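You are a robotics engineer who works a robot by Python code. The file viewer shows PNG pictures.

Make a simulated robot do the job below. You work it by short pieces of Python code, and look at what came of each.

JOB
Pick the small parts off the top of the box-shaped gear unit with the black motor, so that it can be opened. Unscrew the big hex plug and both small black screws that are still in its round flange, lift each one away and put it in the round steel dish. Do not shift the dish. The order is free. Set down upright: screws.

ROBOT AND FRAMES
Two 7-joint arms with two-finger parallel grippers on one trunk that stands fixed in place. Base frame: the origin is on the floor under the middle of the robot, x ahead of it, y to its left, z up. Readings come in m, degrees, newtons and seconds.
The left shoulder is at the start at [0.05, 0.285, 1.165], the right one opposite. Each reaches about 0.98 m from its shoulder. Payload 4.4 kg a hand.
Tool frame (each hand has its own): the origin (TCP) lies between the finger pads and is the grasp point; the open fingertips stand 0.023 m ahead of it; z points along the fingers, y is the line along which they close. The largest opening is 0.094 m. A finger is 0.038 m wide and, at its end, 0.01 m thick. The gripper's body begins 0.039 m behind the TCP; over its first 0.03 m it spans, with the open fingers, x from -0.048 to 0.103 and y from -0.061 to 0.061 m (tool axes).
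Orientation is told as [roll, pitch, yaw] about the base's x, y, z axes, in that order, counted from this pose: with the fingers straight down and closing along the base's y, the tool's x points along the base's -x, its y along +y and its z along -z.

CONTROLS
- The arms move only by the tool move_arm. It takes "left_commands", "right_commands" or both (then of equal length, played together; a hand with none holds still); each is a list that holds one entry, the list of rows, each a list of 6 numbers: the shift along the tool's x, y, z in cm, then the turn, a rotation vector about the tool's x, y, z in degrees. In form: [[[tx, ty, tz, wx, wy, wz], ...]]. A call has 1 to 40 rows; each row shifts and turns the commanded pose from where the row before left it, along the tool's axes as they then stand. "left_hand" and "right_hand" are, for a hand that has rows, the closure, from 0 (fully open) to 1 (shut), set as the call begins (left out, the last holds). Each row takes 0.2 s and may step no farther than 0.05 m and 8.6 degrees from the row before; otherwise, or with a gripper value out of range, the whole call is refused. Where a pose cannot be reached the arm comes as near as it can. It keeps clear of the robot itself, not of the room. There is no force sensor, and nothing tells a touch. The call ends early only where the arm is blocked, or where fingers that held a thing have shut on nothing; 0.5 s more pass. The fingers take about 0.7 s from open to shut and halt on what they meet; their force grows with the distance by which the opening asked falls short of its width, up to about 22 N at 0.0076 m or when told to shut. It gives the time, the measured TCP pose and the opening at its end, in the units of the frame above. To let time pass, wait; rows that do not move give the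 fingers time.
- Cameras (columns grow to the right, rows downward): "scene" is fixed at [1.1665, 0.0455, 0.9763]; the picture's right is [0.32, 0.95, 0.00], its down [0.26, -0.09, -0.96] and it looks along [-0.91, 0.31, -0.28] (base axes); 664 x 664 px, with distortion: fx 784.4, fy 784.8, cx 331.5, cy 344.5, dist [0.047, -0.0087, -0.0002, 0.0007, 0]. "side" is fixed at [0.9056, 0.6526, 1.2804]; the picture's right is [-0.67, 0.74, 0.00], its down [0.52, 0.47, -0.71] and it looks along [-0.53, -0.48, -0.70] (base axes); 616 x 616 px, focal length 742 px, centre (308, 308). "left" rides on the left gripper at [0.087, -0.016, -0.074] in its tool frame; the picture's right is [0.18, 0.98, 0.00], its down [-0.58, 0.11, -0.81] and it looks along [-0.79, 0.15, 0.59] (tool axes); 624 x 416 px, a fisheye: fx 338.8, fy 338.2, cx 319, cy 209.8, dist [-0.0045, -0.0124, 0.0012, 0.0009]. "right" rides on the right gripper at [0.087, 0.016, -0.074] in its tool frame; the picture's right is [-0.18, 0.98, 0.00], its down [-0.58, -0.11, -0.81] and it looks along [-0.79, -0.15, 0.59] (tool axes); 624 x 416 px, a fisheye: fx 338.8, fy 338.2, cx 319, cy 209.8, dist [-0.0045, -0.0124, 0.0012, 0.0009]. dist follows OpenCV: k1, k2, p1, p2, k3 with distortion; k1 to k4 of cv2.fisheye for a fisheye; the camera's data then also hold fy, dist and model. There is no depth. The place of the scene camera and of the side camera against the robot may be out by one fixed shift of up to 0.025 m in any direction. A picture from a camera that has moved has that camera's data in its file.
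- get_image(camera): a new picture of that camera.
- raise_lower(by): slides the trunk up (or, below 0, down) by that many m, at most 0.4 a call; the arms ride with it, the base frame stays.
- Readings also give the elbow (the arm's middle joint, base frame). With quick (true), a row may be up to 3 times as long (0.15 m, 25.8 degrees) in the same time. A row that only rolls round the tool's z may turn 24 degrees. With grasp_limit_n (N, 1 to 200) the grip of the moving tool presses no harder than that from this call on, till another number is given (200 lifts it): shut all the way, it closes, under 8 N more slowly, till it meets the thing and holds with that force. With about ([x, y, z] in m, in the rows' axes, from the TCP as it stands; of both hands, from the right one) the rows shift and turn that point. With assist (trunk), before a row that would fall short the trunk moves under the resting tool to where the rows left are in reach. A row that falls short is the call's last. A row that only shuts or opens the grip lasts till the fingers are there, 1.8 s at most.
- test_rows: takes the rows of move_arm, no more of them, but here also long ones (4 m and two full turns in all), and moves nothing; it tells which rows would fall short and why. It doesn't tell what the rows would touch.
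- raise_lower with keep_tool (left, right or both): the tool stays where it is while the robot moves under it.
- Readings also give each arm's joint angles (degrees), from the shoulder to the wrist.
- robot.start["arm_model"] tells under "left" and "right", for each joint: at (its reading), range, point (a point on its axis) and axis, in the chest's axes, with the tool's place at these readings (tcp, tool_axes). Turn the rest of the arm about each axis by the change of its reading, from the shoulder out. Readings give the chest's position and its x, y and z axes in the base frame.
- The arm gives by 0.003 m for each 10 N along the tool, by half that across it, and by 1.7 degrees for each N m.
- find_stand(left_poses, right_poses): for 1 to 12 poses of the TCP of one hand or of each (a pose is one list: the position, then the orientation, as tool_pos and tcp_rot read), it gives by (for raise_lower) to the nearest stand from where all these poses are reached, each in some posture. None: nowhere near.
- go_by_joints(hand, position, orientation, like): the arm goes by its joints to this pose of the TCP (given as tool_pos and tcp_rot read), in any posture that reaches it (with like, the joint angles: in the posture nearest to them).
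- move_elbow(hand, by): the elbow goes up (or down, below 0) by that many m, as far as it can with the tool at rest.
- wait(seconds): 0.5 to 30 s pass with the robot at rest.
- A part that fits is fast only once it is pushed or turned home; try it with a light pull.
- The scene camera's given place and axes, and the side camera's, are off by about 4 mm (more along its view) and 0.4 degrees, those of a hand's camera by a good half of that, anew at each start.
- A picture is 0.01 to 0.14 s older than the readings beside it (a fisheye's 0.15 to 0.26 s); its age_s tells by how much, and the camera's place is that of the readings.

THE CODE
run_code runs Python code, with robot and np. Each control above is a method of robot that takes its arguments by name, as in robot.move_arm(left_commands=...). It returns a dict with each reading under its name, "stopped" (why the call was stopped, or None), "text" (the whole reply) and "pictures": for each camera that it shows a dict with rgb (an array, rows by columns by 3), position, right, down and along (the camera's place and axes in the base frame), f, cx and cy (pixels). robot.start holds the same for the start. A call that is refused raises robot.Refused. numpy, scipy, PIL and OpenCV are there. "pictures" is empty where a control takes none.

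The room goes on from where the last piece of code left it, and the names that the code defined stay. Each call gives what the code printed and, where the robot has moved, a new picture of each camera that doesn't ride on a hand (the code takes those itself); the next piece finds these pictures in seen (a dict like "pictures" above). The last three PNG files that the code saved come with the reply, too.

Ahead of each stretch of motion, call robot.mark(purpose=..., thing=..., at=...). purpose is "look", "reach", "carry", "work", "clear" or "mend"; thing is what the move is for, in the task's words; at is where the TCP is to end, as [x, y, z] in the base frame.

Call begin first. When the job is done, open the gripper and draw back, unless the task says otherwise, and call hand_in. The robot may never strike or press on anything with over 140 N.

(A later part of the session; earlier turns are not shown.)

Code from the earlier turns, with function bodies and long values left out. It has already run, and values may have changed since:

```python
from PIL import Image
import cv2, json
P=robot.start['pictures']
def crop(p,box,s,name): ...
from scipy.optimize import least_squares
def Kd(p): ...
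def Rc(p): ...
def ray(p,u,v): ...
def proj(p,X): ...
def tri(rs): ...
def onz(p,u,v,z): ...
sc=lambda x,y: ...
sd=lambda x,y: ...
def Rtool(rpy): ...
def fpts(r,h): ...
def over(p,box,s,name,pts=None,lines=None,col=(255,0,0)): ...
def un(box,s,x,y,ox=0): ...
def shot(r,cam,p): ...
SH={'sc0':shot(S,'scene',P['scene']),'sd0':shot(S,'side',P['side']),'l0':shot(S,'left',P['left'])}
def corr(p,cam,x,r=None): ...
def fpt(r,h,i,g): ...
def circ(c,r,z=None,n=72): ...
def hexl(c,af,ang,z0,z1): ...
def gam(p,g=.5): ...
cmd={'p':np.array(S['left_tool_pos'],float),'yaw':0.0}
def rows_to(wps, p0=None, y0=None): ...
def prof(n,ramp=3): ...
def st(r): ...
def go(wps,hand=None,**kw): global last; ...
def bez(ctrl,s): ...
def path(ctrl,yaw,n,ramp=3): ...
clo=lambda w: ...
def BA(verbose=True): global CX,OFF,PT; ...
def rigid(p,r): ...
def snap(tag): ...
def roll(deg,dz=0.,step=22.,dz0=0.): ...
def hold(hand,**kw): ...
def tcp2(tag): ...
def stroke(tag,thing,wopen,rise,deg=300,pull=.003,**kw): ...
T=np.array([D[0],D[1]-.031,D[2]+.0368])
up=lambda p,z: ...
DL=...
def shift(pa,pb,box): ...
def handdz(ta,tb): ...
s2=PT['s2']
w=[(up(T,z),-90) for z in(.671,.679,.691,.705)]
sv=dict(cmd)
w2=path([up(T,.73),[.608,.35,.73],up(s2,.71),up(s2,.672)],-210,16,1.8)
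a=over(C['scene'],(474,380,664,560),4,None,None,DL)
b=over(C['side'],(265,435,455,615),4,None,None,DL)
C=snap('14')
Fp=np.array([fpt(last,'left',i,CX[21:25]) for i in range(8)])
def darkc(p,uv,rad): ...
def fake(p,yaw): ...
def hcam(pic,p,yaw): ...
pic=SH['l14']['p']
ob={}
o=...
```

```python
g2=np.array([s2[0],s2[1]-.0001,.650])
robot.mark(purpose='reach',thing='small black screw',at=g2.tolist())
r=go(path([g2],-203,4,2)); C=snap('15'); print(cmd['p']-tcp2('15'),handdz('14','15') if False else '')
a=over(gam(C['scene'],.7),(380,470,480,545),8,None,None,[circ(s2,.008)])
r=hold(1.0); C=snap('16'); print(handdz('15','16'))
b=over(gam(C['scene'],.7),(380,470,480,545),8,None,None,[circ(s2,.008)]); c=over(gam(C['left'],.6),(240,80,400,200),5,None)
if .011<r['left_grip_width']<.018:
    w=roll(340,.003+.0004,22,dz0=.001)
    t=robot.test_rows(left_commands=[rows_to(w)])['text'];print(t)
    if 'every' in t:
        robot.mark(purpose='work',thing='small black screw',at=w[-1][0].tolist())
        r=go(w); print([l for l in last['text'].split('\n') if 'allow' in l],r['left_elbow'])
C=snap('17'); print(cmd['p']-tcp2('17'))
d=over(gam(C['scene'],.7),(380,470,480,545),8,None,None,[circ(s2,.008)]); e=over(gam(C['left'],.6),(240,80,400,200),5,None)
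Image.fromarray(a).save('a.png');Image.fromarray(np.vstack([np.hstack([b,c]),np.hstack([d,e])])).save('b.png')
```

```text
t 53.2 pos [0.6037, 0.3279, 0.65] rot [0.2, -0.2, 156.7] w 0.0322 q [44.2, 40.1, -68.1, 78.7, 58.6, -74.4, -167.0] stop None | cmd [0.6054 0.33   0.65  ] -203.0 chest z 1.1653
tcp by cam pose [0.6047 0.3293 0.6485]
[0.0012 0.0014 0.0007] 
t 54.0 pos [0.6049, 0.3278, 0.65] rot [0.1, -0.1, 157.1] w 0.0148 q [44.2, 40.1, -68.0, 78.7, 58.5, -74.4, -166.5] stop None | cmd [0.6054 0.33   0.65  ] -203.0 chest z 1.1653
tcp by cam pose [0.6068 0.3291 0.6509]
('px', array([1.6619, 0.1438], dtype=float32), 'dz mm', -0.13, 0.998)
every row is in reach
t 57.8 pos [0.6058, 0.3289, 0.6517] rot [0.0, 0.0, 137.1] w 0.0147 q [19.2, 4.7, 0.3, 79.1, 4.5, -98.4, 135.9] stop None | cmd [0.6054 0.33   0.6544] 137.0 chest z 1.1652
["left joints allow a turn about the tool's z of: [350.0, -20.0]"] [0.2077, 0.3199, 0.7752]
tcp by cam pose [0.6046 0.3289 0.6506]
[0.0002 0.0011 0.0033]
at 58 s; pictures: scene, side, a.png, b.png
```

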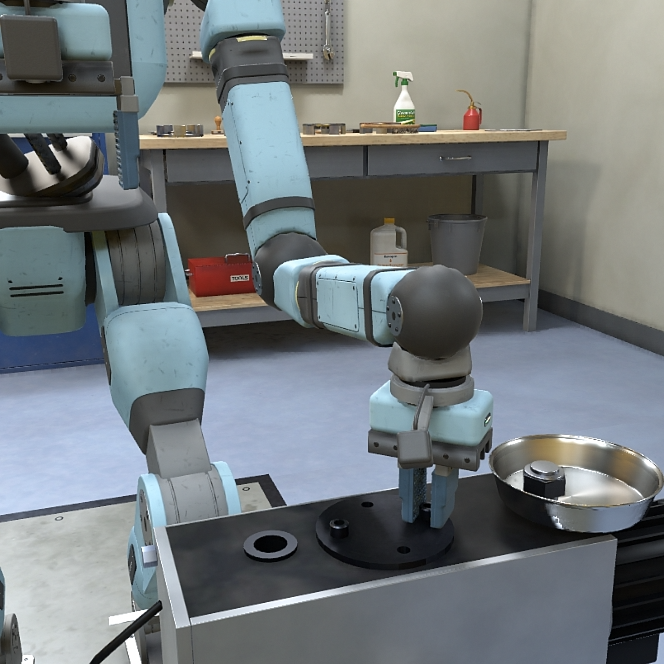

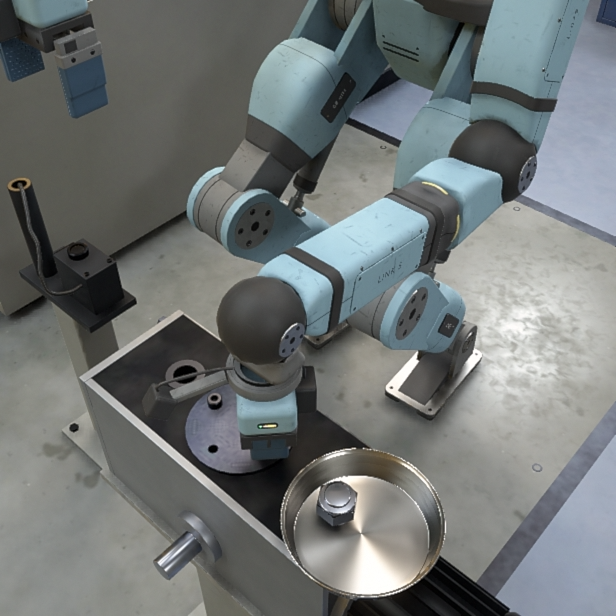

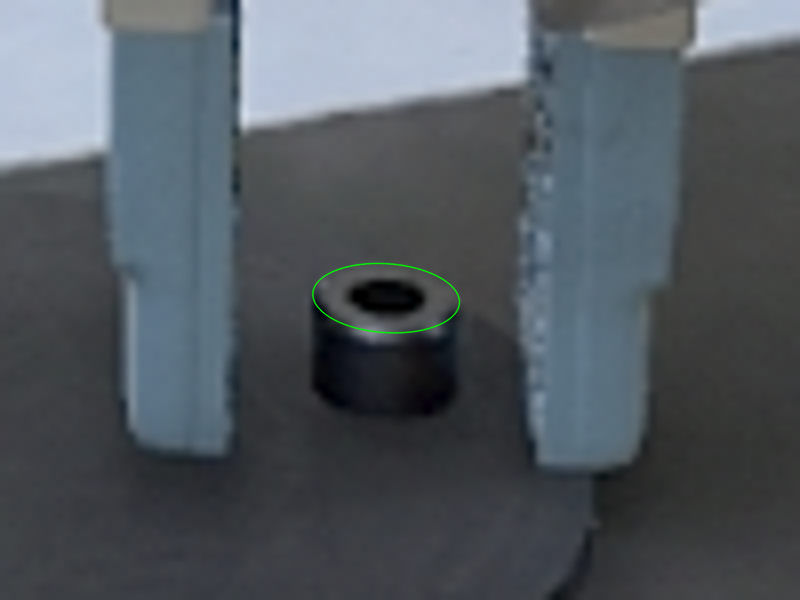

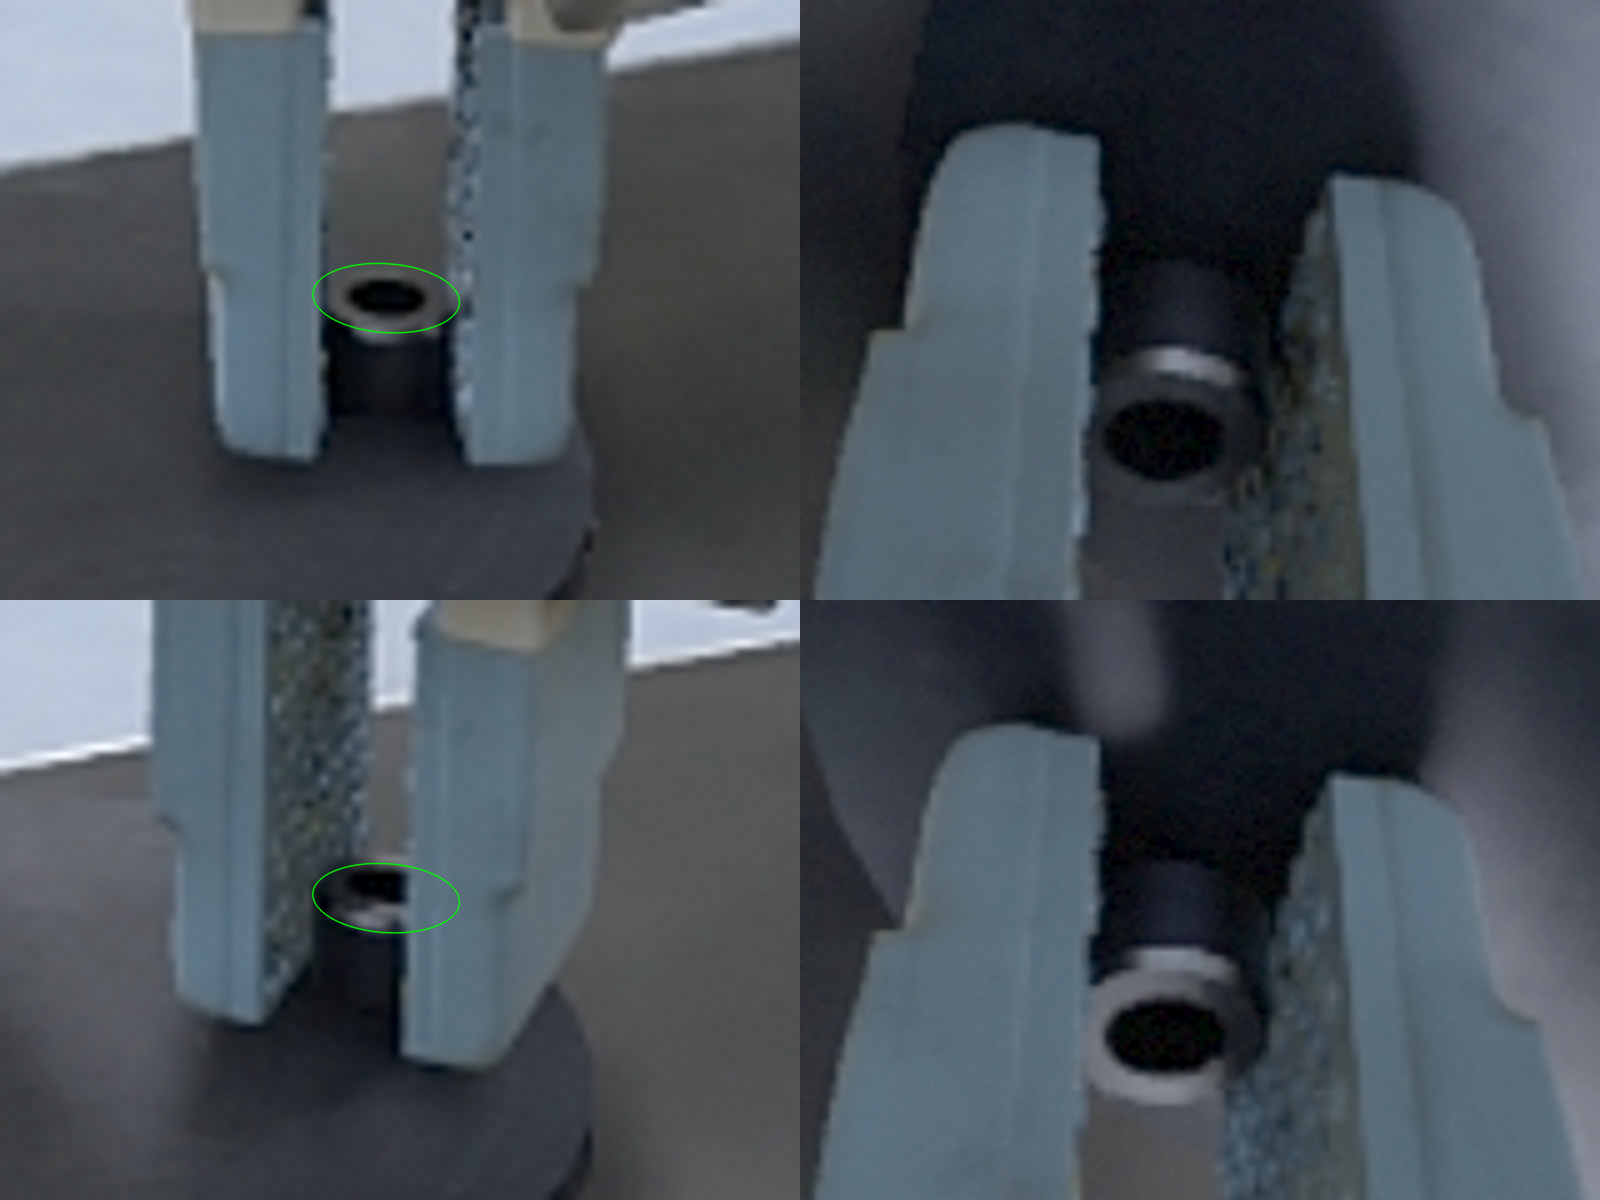

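```python
def view(C,s,name='b.png'):
    u=proj(C['scene'],s)[0].astype(int)
    d=over(gam(C['scene'],.7),(u[0]-50,u[1]-40,u[0]+50,u[1]+35),8,None,None,[circ(s,.008)]); e=over(gam(C['left'],.6),(240,80,400,200),5,None)
    Image.fromarray(np.hstack([d,e])).save(name)
C=stroke('18','small black screw',.028,.0014,340); print(handdz('17','18')); view(C,s2)
```

```text
t 58.6 pos [0.606, 0.3282, 0.654] rot [0.0, 0.0, 137.1] w 0.0285 q [19.3, 4.7, 0.3, 79.3, 4.5, -98.8, 135.9] stop None | cmd [0.6054 0.33   0.6544] 137.0 chest z 1.1653
t 62.2 pos [0.6053, 0.3293, 0.6512] rot [-0.1, -0.1, 157.0] w 0.0285 q [44.2, 40.4, -68.2, 79.2, 58.2, -74.3, -166.4] stop None | cmd [0.6054 0.33   0.6514] -203.0 chest z 1.1645
t 63.2 pos [0.6053, 0.3295, 0.6513] rot [-0.1, -0.1, 157.0] w 0.015 q [44.2, 40.4, -68.2, 79.2, 58.2, -74.3, -166.4] stop None | cmd [0.6054 0.33   0.6514] -203.0 chest z 1.1645
t 67.1 pos [0.6032, 0.3309, 0.6536] rot [0.4, -0.3, 137.1] w 0.0149 q [19.2, 5.3, -0.3, 79.2, 5.4, -98.8, 136.4] stop None | cmd [0.6054 0.33   0.6558] 137.0 chest z 1.1646
tcp by cam pose [0.6053 0.3298 0.6529]
short of aim by [ 0.0011 -0.0003  0.0025]
('px', array([ 1.1277, -2.0768], dtype=float32), 'dz mm', 1.94, 0.996)
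at 67 s; pictures: scene, side, b.png
```

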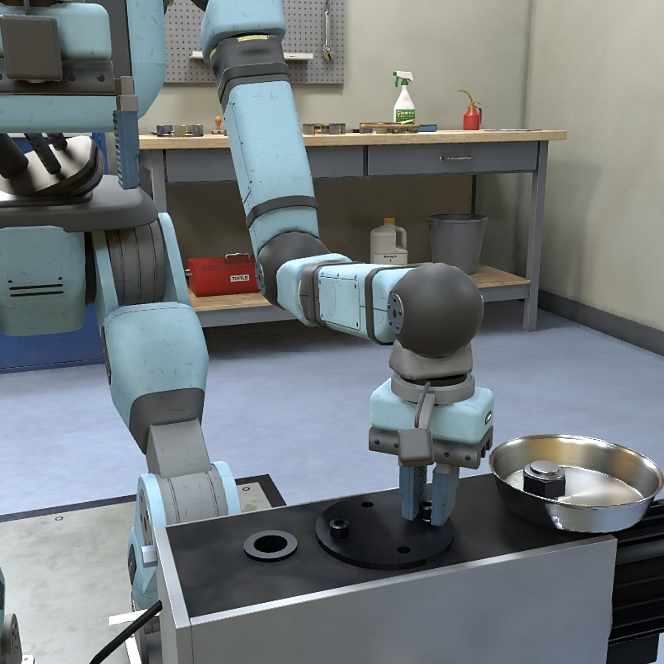

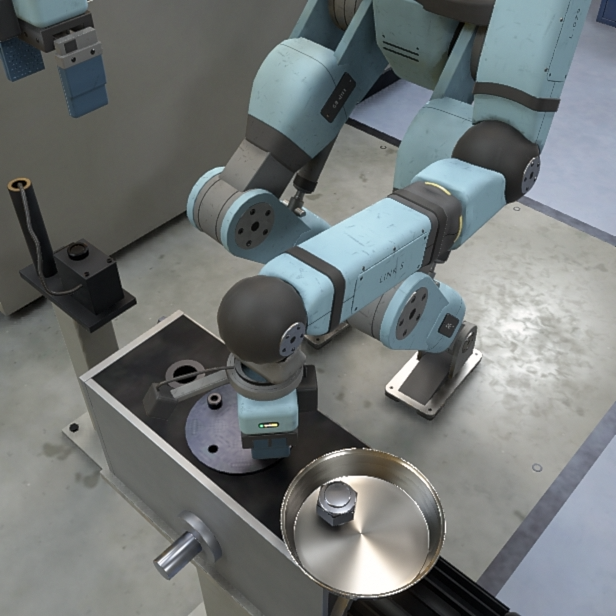

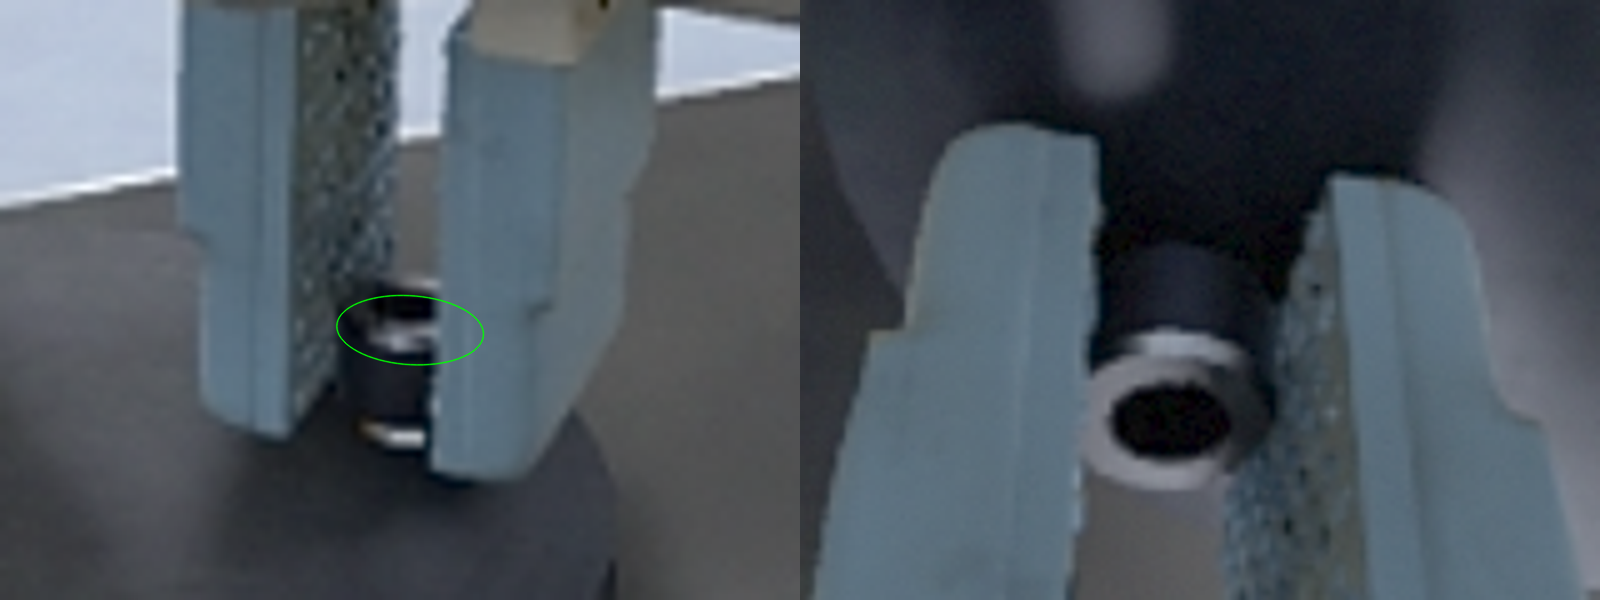

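```python
C=stroke('19','small black screw',.028,.0014,340); print(handdz('18','19')); view(C,s2)
```

```text
t 67.6 pos [0.6055, 0.3308, 0.6579] rot [-0.3, 0.1, 137.2] w 0.028 q [19.2, 5.3, -0.4, 79.7, 5.1, -98.6, 136.7] stop None | cmd [0.6054 0.33   0.6558] 137.0 chest z 1.1648
t 71.2 pos [0.6049, 0.3286, 0.6533] rot [0.1, 0.0, 156.7] w 0.028 q [44.6, 40.5, -68.4, 79.3, 58.8, -74.4, -166.7] stop None | cmd [0.6054 0.33   0.6528] -203.0 chest z 1.164
t 72.0 pos [0.6049, 0.3288, 0.6534] rot [0.1, -0.1, 157.1] w 0.0149 q [44.6, 40.5, -68.3, 79.3, 58.8, -74.5, -166.4] stop None | cmd [0.6054 0.33   0.6528] -203.0 chest z 1.164
t 75.8 pos [0.6053, 0.3307, 0.6553] rot [0.1, 0.0, 137.4] w 0.0148 q [19.2, 5.9, -1.1, 79.6, 6.1, -98.8, 137.4] stop None | cmd [0.6054 0.33   0.6572] 137.0 chest z 1.1643
tcp by cam pose [0.6047 0.3307 0.6562]
short of aim by [ 0.0004 -0.0007  0.0015]
('px', array([-0.8168, -2.844 ], dtype=float32), 'dz mm', 2.66, 0.994)
at 76 s; pictures: scene, side, b.png
```

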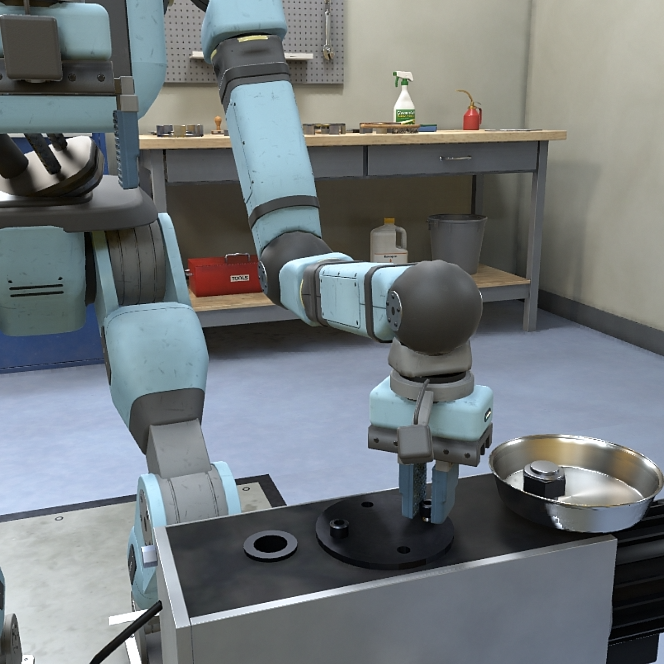

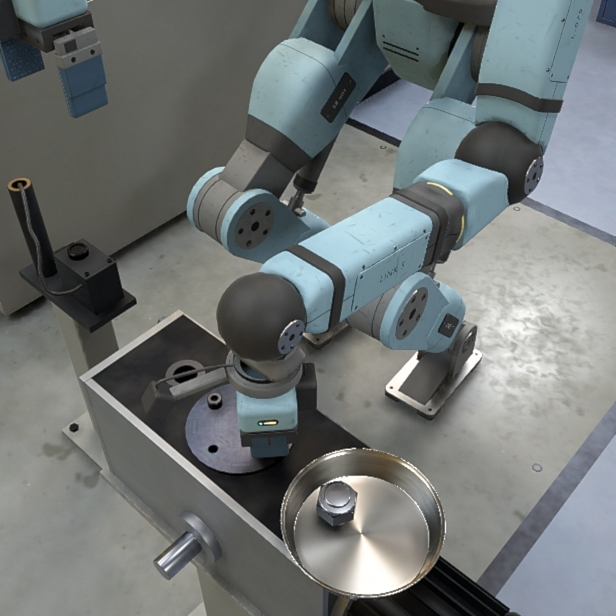

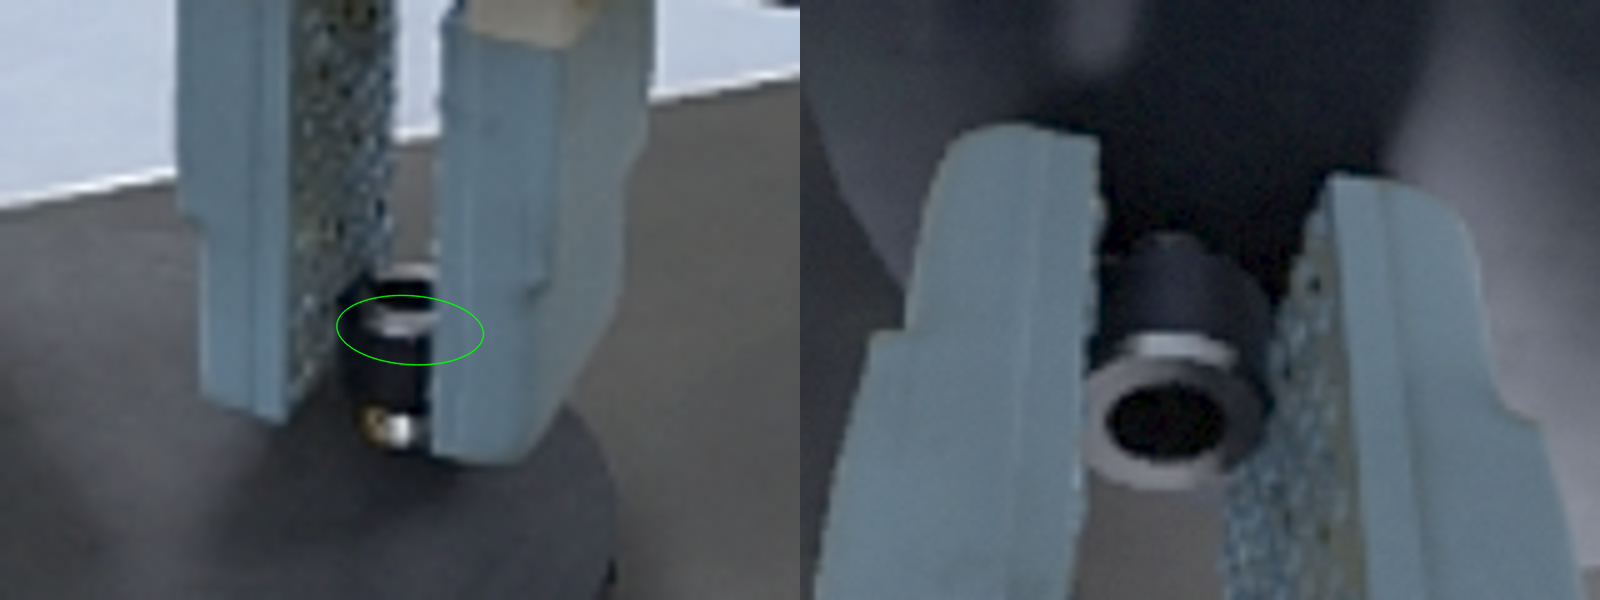

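```python
ims=[]
for tg_,dz in(('16',0),('17',.00142),('18',.00283),('19',.00425)):
    c=corr(SH['sc'+tg_]['p'],'scene',CX)
    ims.append(over(gam(c,.6),(413,492,443,530),14,None,None,[circ(s2+[0,0,dz],.0042)]))
Image.fromarray(np.hstack(ims)).save('a.png'); print(proj(c,s2+[0,0,.001])-proj(c,s2))
```

```text
[[ 0.0297 -1.031 ]]
at 76 s; pictures: a.png
```

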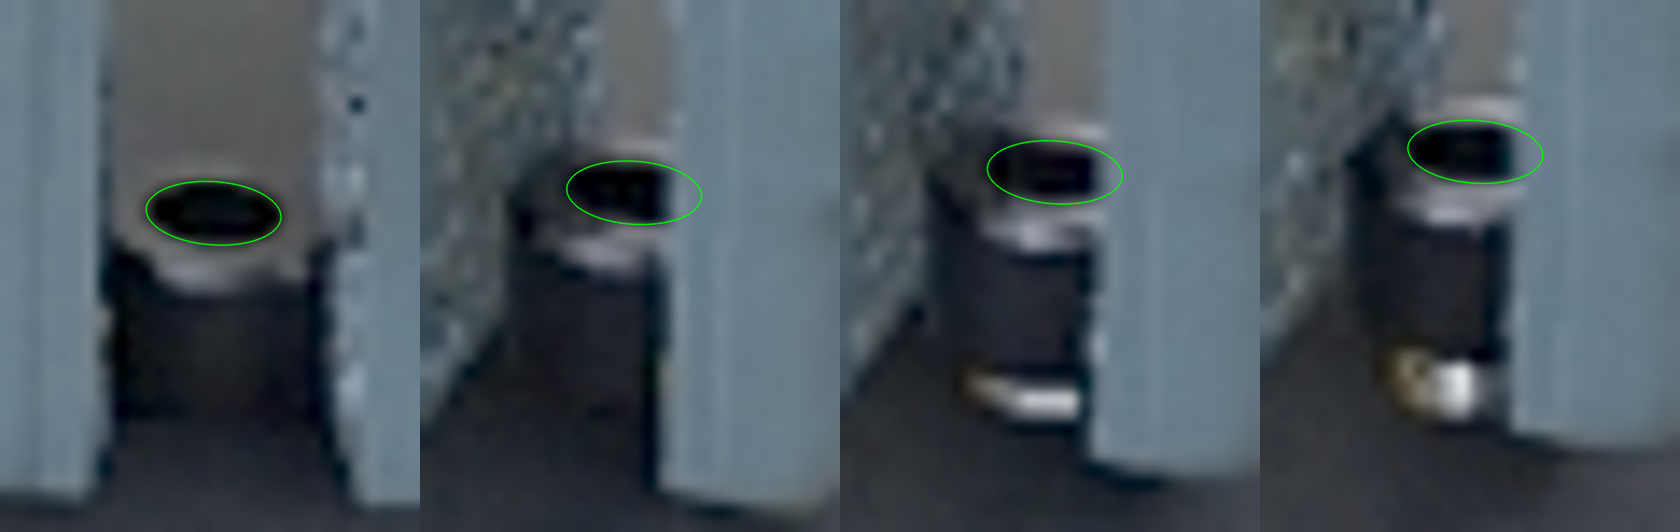

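```python
robot.mark(purpose='work',thing='small black screw',at=up(s2,.658).tolist())
r=hold(clo(.028)); r=go(roll(-340,0,24,dz0=-.0036)); r=hold(1.0)
C=snap('20'); view(C,s2,'a.png')
r=go(roll(180,.0035,22,dz0=.0007))
C=snap('21'); print(cmd['p']-tcp2('21')); view(C,s2)
def heights(s,lst,name='c.png'):
    ims=[]
    for tg_,dz in lst:
        c=corr(SH['sc'+tg_]['p'],'scene',CX); u=proj(c,s)[0].astype(int)
        ims.append(over(gam(c,.6),(u[0]-15,u[1]-16,u[0]+15,u[1]+22),14,None,None,[circ(s+[0,0,dz],.0042)]))
    Image.fromarray(np.hstack(ims)).save(name)
heights(s2,(('20',.00425),('21',.005)))
```

```text
t 76.7 pos [0.6048, 0.3299, 0.657] rot [0.2, -0.1, 137.3] w 0.0278 q [19.3, 5.9, -1.1, 79.7, 6.1, -99.0, 137.2] stop None | cmd [0.6054 0.33   0.6572] 137.0 chest z 1.1644
t 80.3 pos [0.6033, 0.3279, 0.6541] rot [-0.1, -0.2, 156.9] w 0.0278 q [44.8, 40.5, -68.8, 79.4, 58.7, -74.3, -166.2] stop None | cmd [0.6054 0.33   0.6536] -203.0 chest z 1.1645
t 81.3 pos [0.605, 0.3294, 0.6556] rot [-0.1, -0.2, 156.9] w 0.015 q [44.8, 40.5, -68.8, 79.3, 58.7, -74.3, -166.3] stop None | cmd [0.6054 0.33   0.6536] -203.0 chest z 1.1645
tcp by cam pose [0.6051 0.3292 0.6545]
t 83.7 pos [0.6039, 0.329, 0.6546] rot [0.0, 0.2, -22.7] w 0.0146 q [28.5, 30.7, -38.3, 79.5, 40.4, -87.7, 2.7] stop None | cmd [0.6054 0.33   0.6578] -23.0 chest z 1.1648
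tcp by cam pose [0.6041 0.3287 0.6546]
[0.0014 0.0012 0.0032]
at 84 s; pictures: scene, side, a.png, b.png, c.png
```

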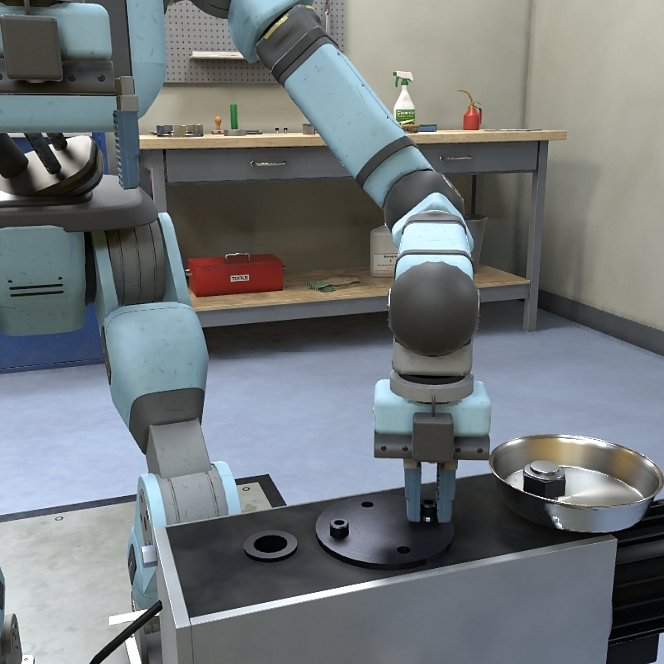

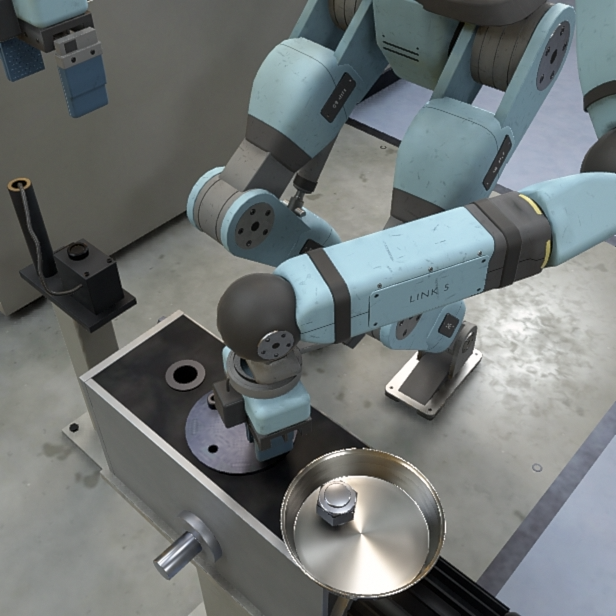

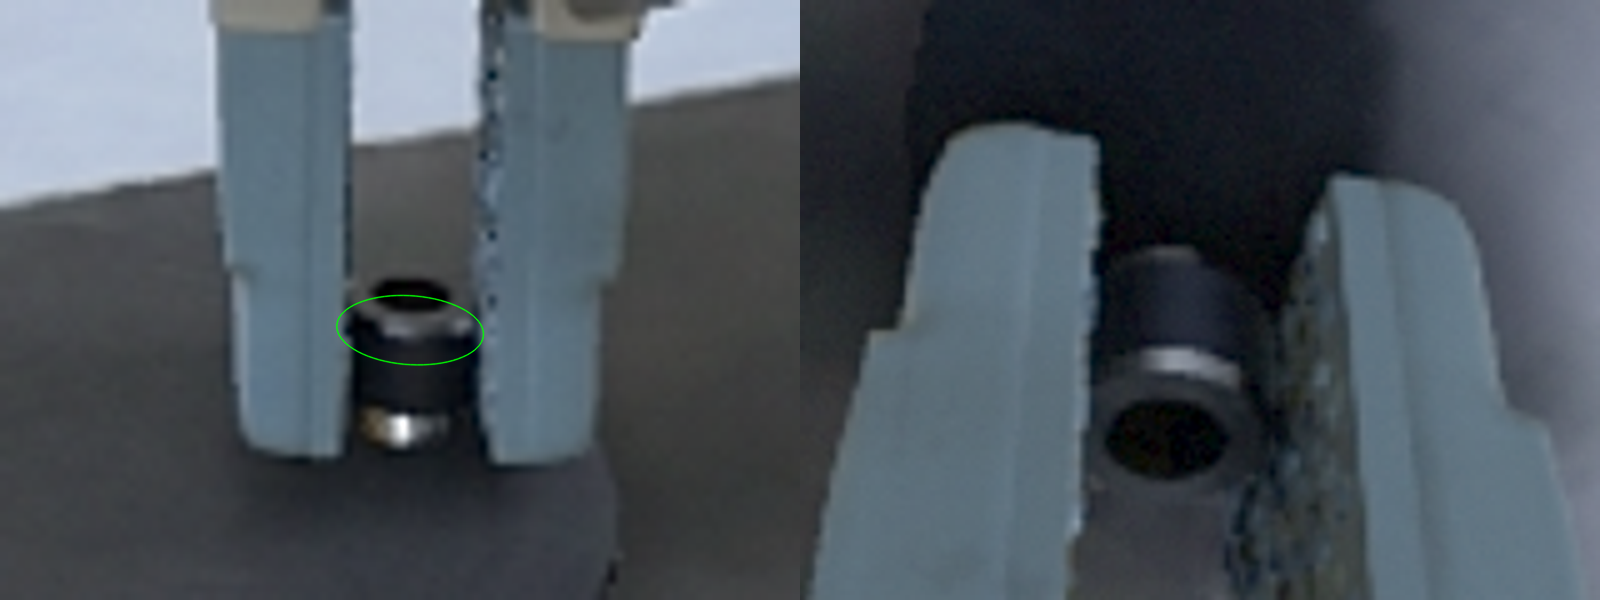

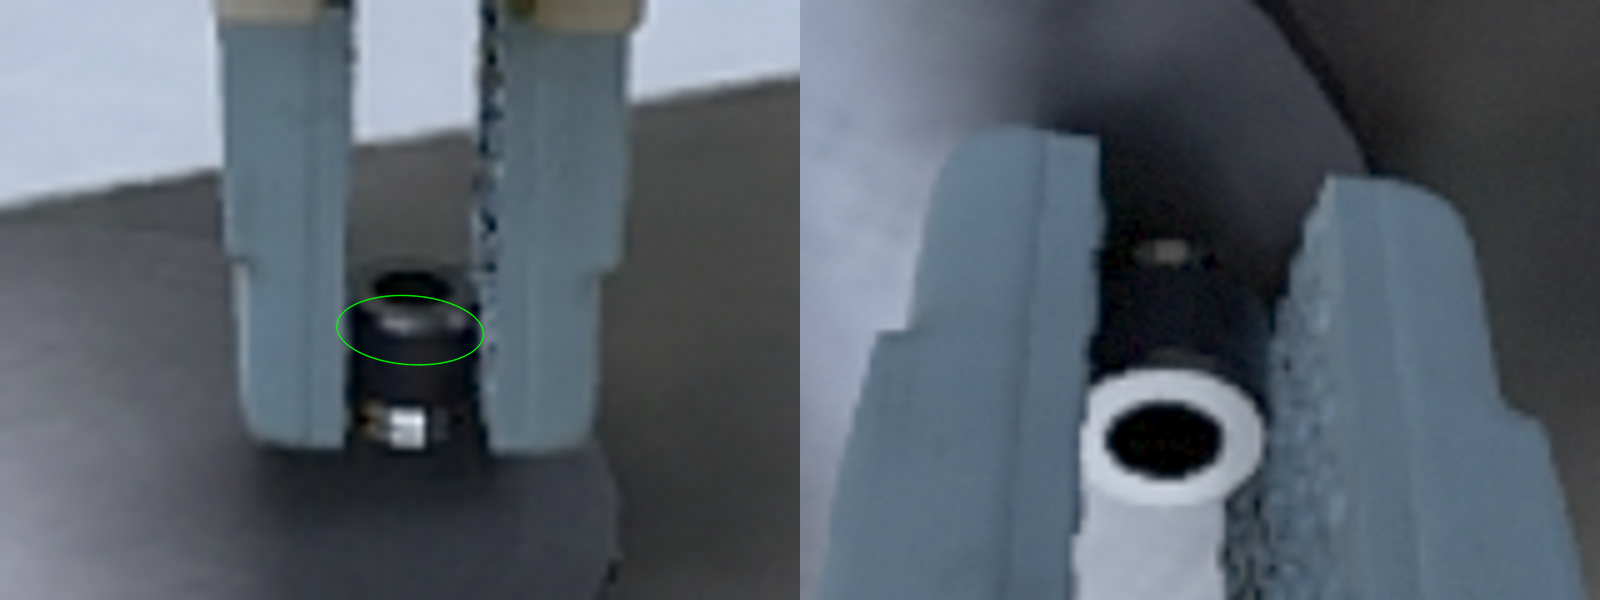

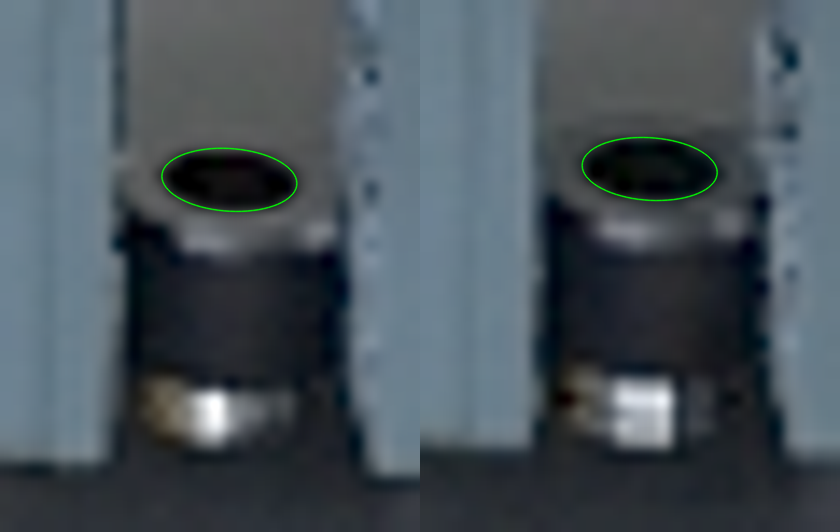

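```python
r=go(roll(160,.0005,22))
C=snap('22'); print(cmd['p']-tcp2('22')); view(C,s2)
heights(s2,(('21',.005),('22',.00567)))
```

```text
t 85.8 pos [0.6039, 0.3284, 0.6557] rot [0.3, -0.2, 137.2] w 0.0145 q [19.3, 6.3, -1.7, 79.6, 6.7, -99.0, 137.7] stop None | cmd [0.6054 0.33   0.6583] 137.0 chest z 1.1638
tcp by cam pose [0.6046 0.33   0.6561]
[0.0011 0.0008 0.0024]
at 86 s; pictures: scene, side, b.png, c.png
```

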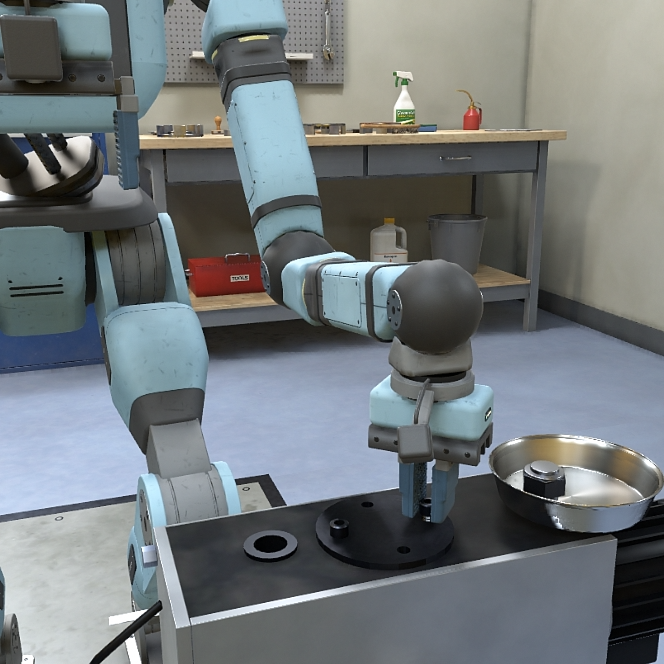

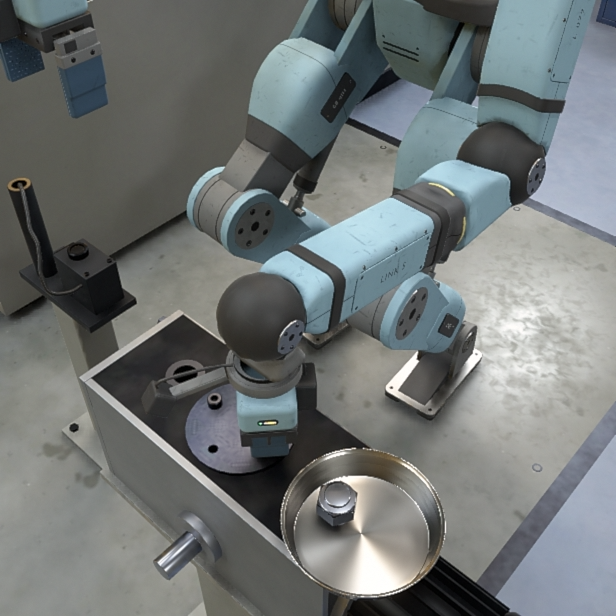

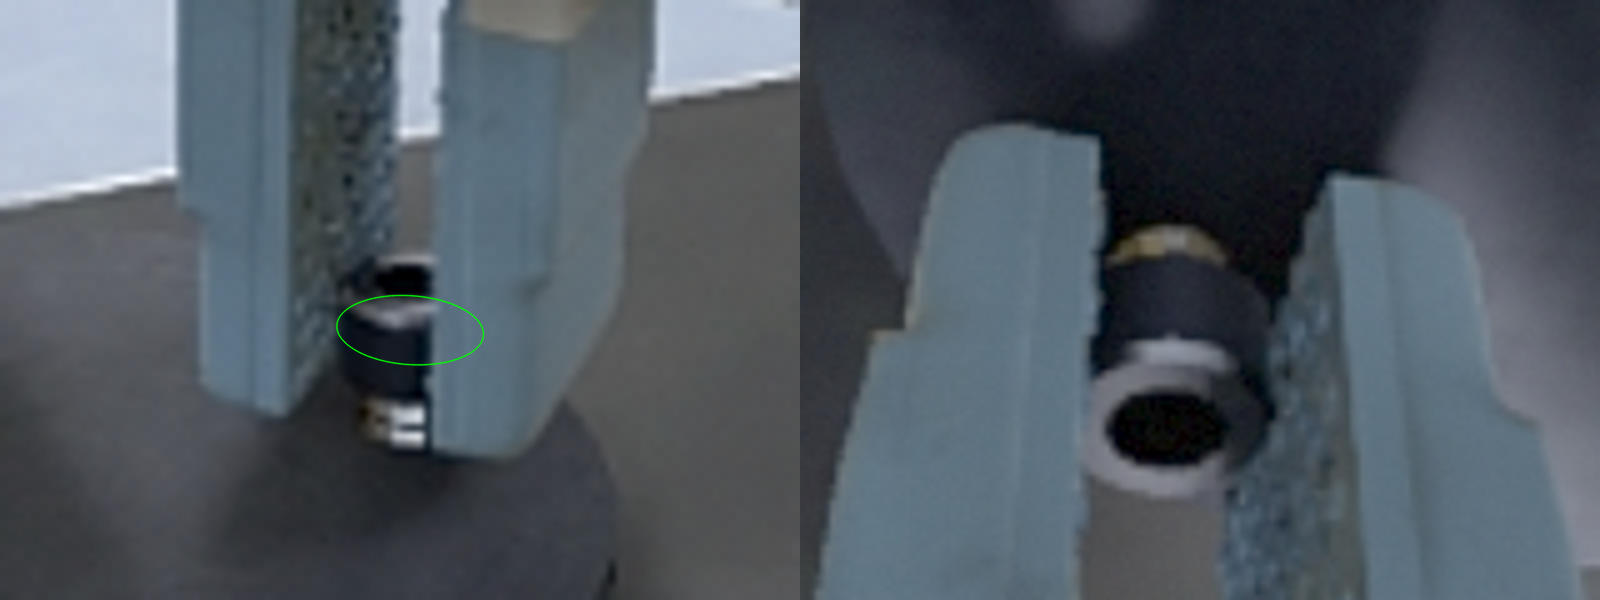

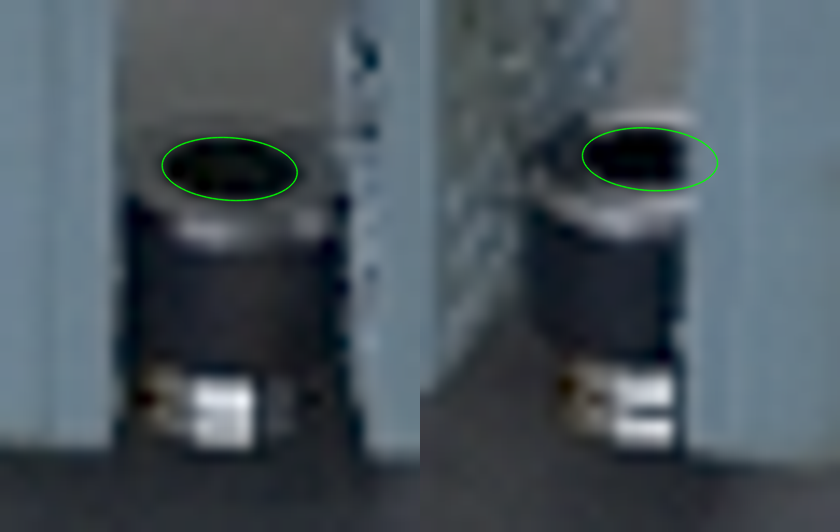

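```python
robot.mark(purpose='work',thing='small black screw',at=up(s2,.6585).tolist())
r=hold(clo(.028)); r=go(roll(-340,0,24,dz0=-.004)); r=hold(1.0)
C=snap('23'); view(C,s2,'a.png')
r=go(roll(180,.0035,22,dz0=.0007))
C=snap('24'); print(cmd['p']-tcp2('24')); view(C,s2)
heights(s2,(('23',.00567),('24',.00642)))
```

```text
t 86.7 pos [0.6055, 0.33, 0.659] rot [0.3, -0.2, 137.2] w 0.0276 q [19.4, 6.4, -1.6, 79.7, 6.8, -99.2, 137.7] stop None | cmd [0.6054 0.33   0.6583] 137.0 chest z 1.1636
t 90.3 pos [0.6046, 0.3285, 0.6534] rot [0.1, -0.2, 157.0] w 0.0276 q [44.9, 40.6, -68.9, 79.4, 59.1, -74.3, -166.3] stop None | cmd [0.6054 0.33   0.6543] -203.0 chest z 1.1633
t 91.1 pos [0.6048, 0.3289, 0.6534] rot [0.1, -0.2, 157.0] w 0.0151 q [44.9, 40.6, -68.9, 79.3, 59.1, -74.3, -166.3] stop None | cmd [0.6054 0.33   0.6543] -203.0 chest z 1.1633
tcp by cam pose [0.6059 0.3296 0.654 ]
t 93.5 pos [0.6044, 0.33, 0.6542] rot [0.0, 0.1, -22.9] w 0.0151 q [28.5, 31.0, -38.5, 79.7, 40.6, -87.5, 2.9] stop None | cmd [0.6054 0.33   0.6585] -23.0 chest z 1.1651
tcp by cam pose [0.6035 0.3287 0.6549]
[0.0014 0.0006 0.0039]
at 94 s; pictures: scene, side, a.png, b.png, c.png
```

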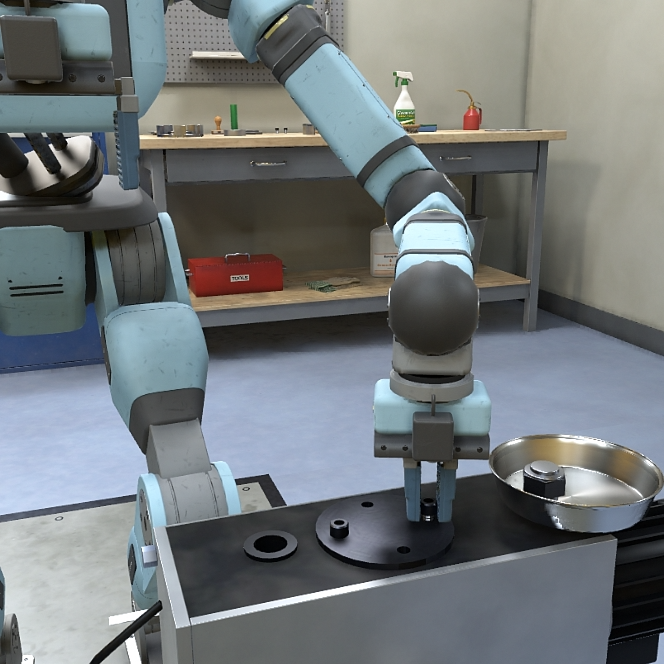

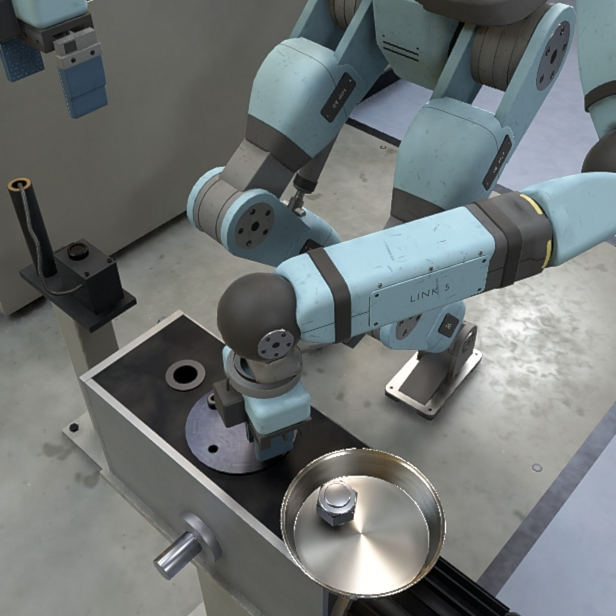

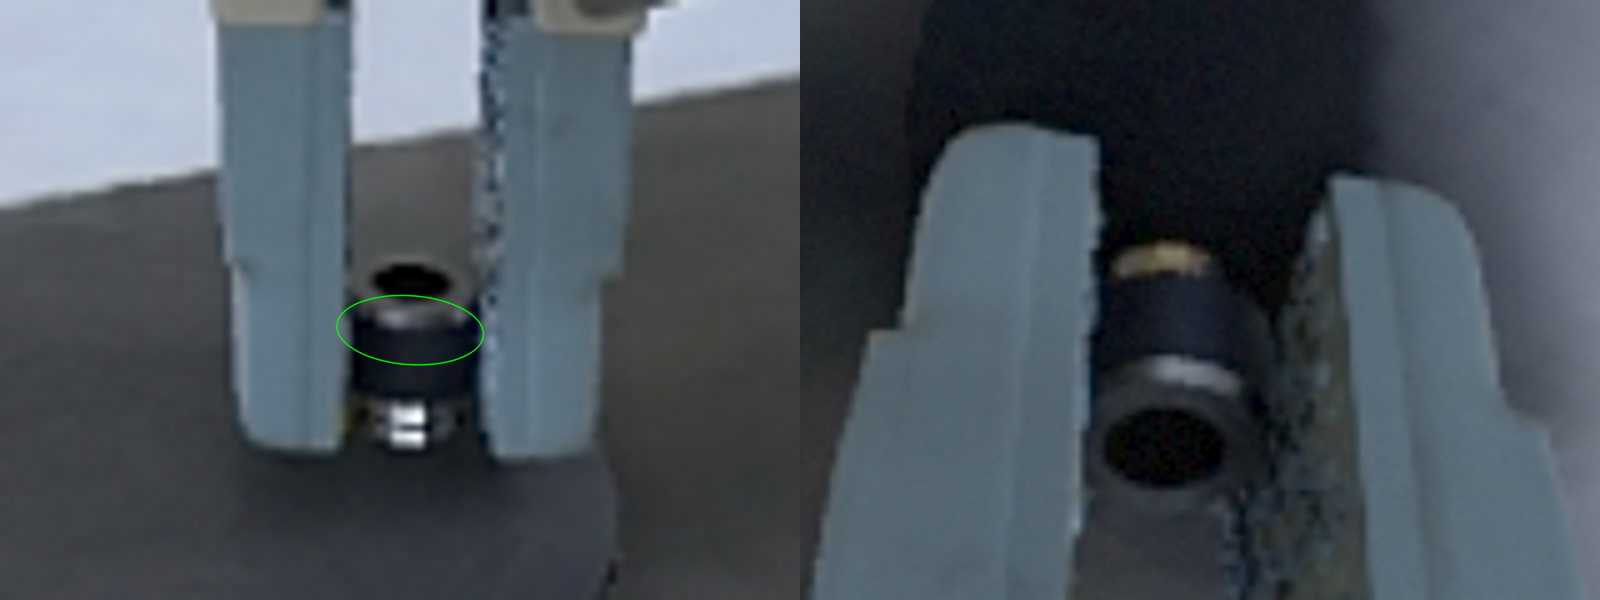

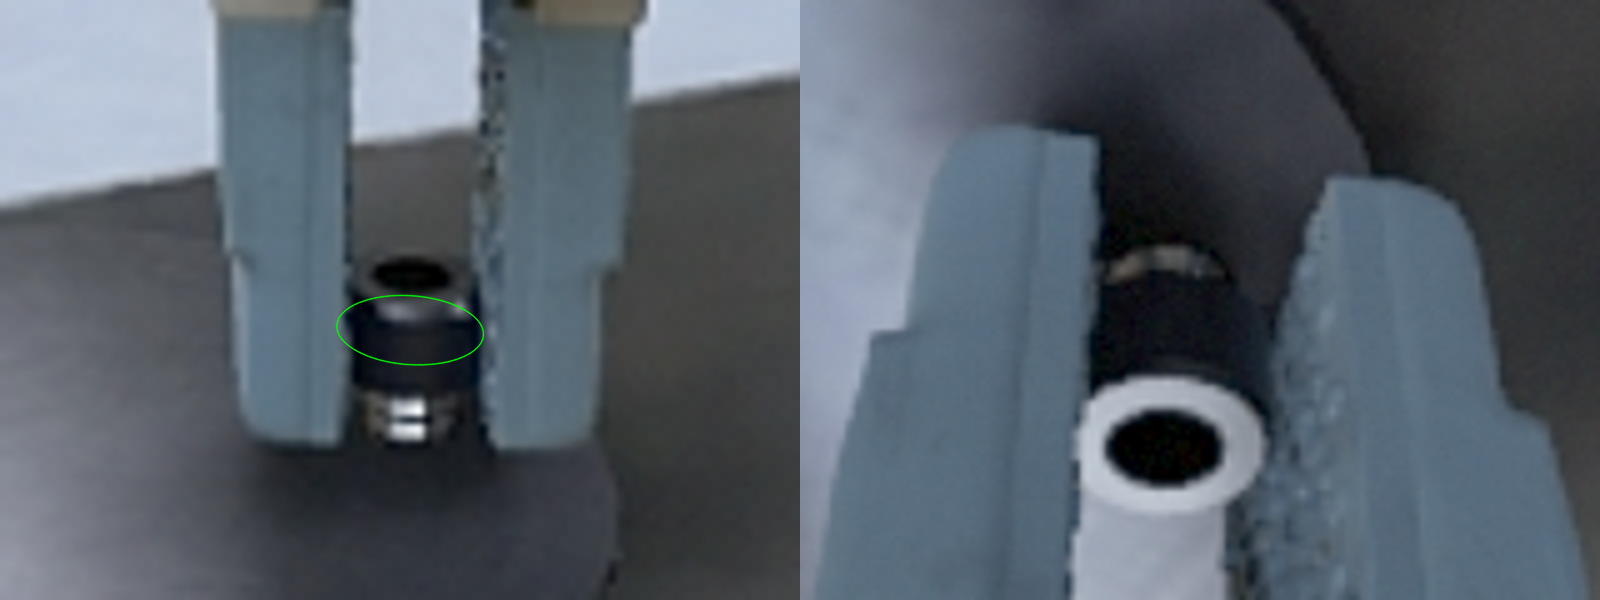

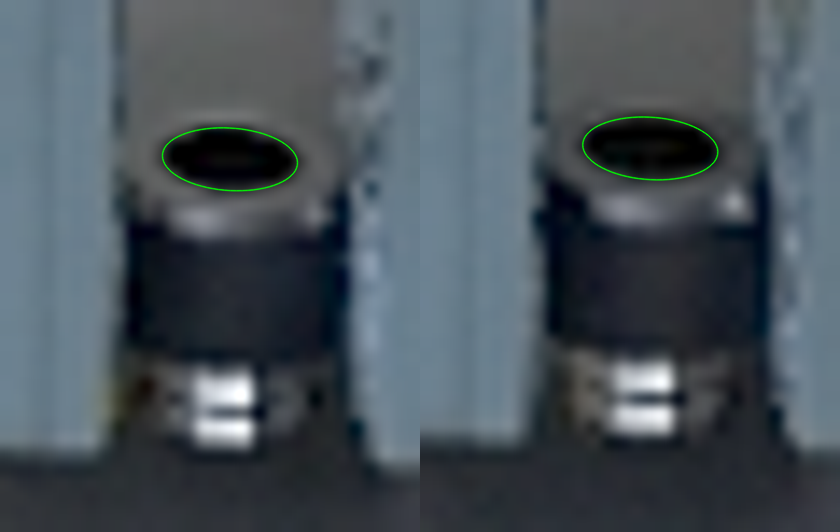

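```python
r=go(roll(160,0,22))
C=snap('25'); print(cmd['p']-tcp2('25')); view(C,s2)
heights(s2,(('24',.00642),('25',.00708)))
```

```text
t 95.8 pos [0.604, 0.3296, 0.6589] rot [0.2, -0.1, 137.4] w 0.0147 q [19.2, 6.9, -2.3, 79.8, 7.5, -98.9, 138.4] stop None | cmd [0.6054 0.33   0.6585] 137.0 chest z 1.1643
tcp by cam pose [0.6049 0.3304 0.6561]
[0.001 0.    0.001]
at 96 s; pictures: scene, side, b.png, c.png
```

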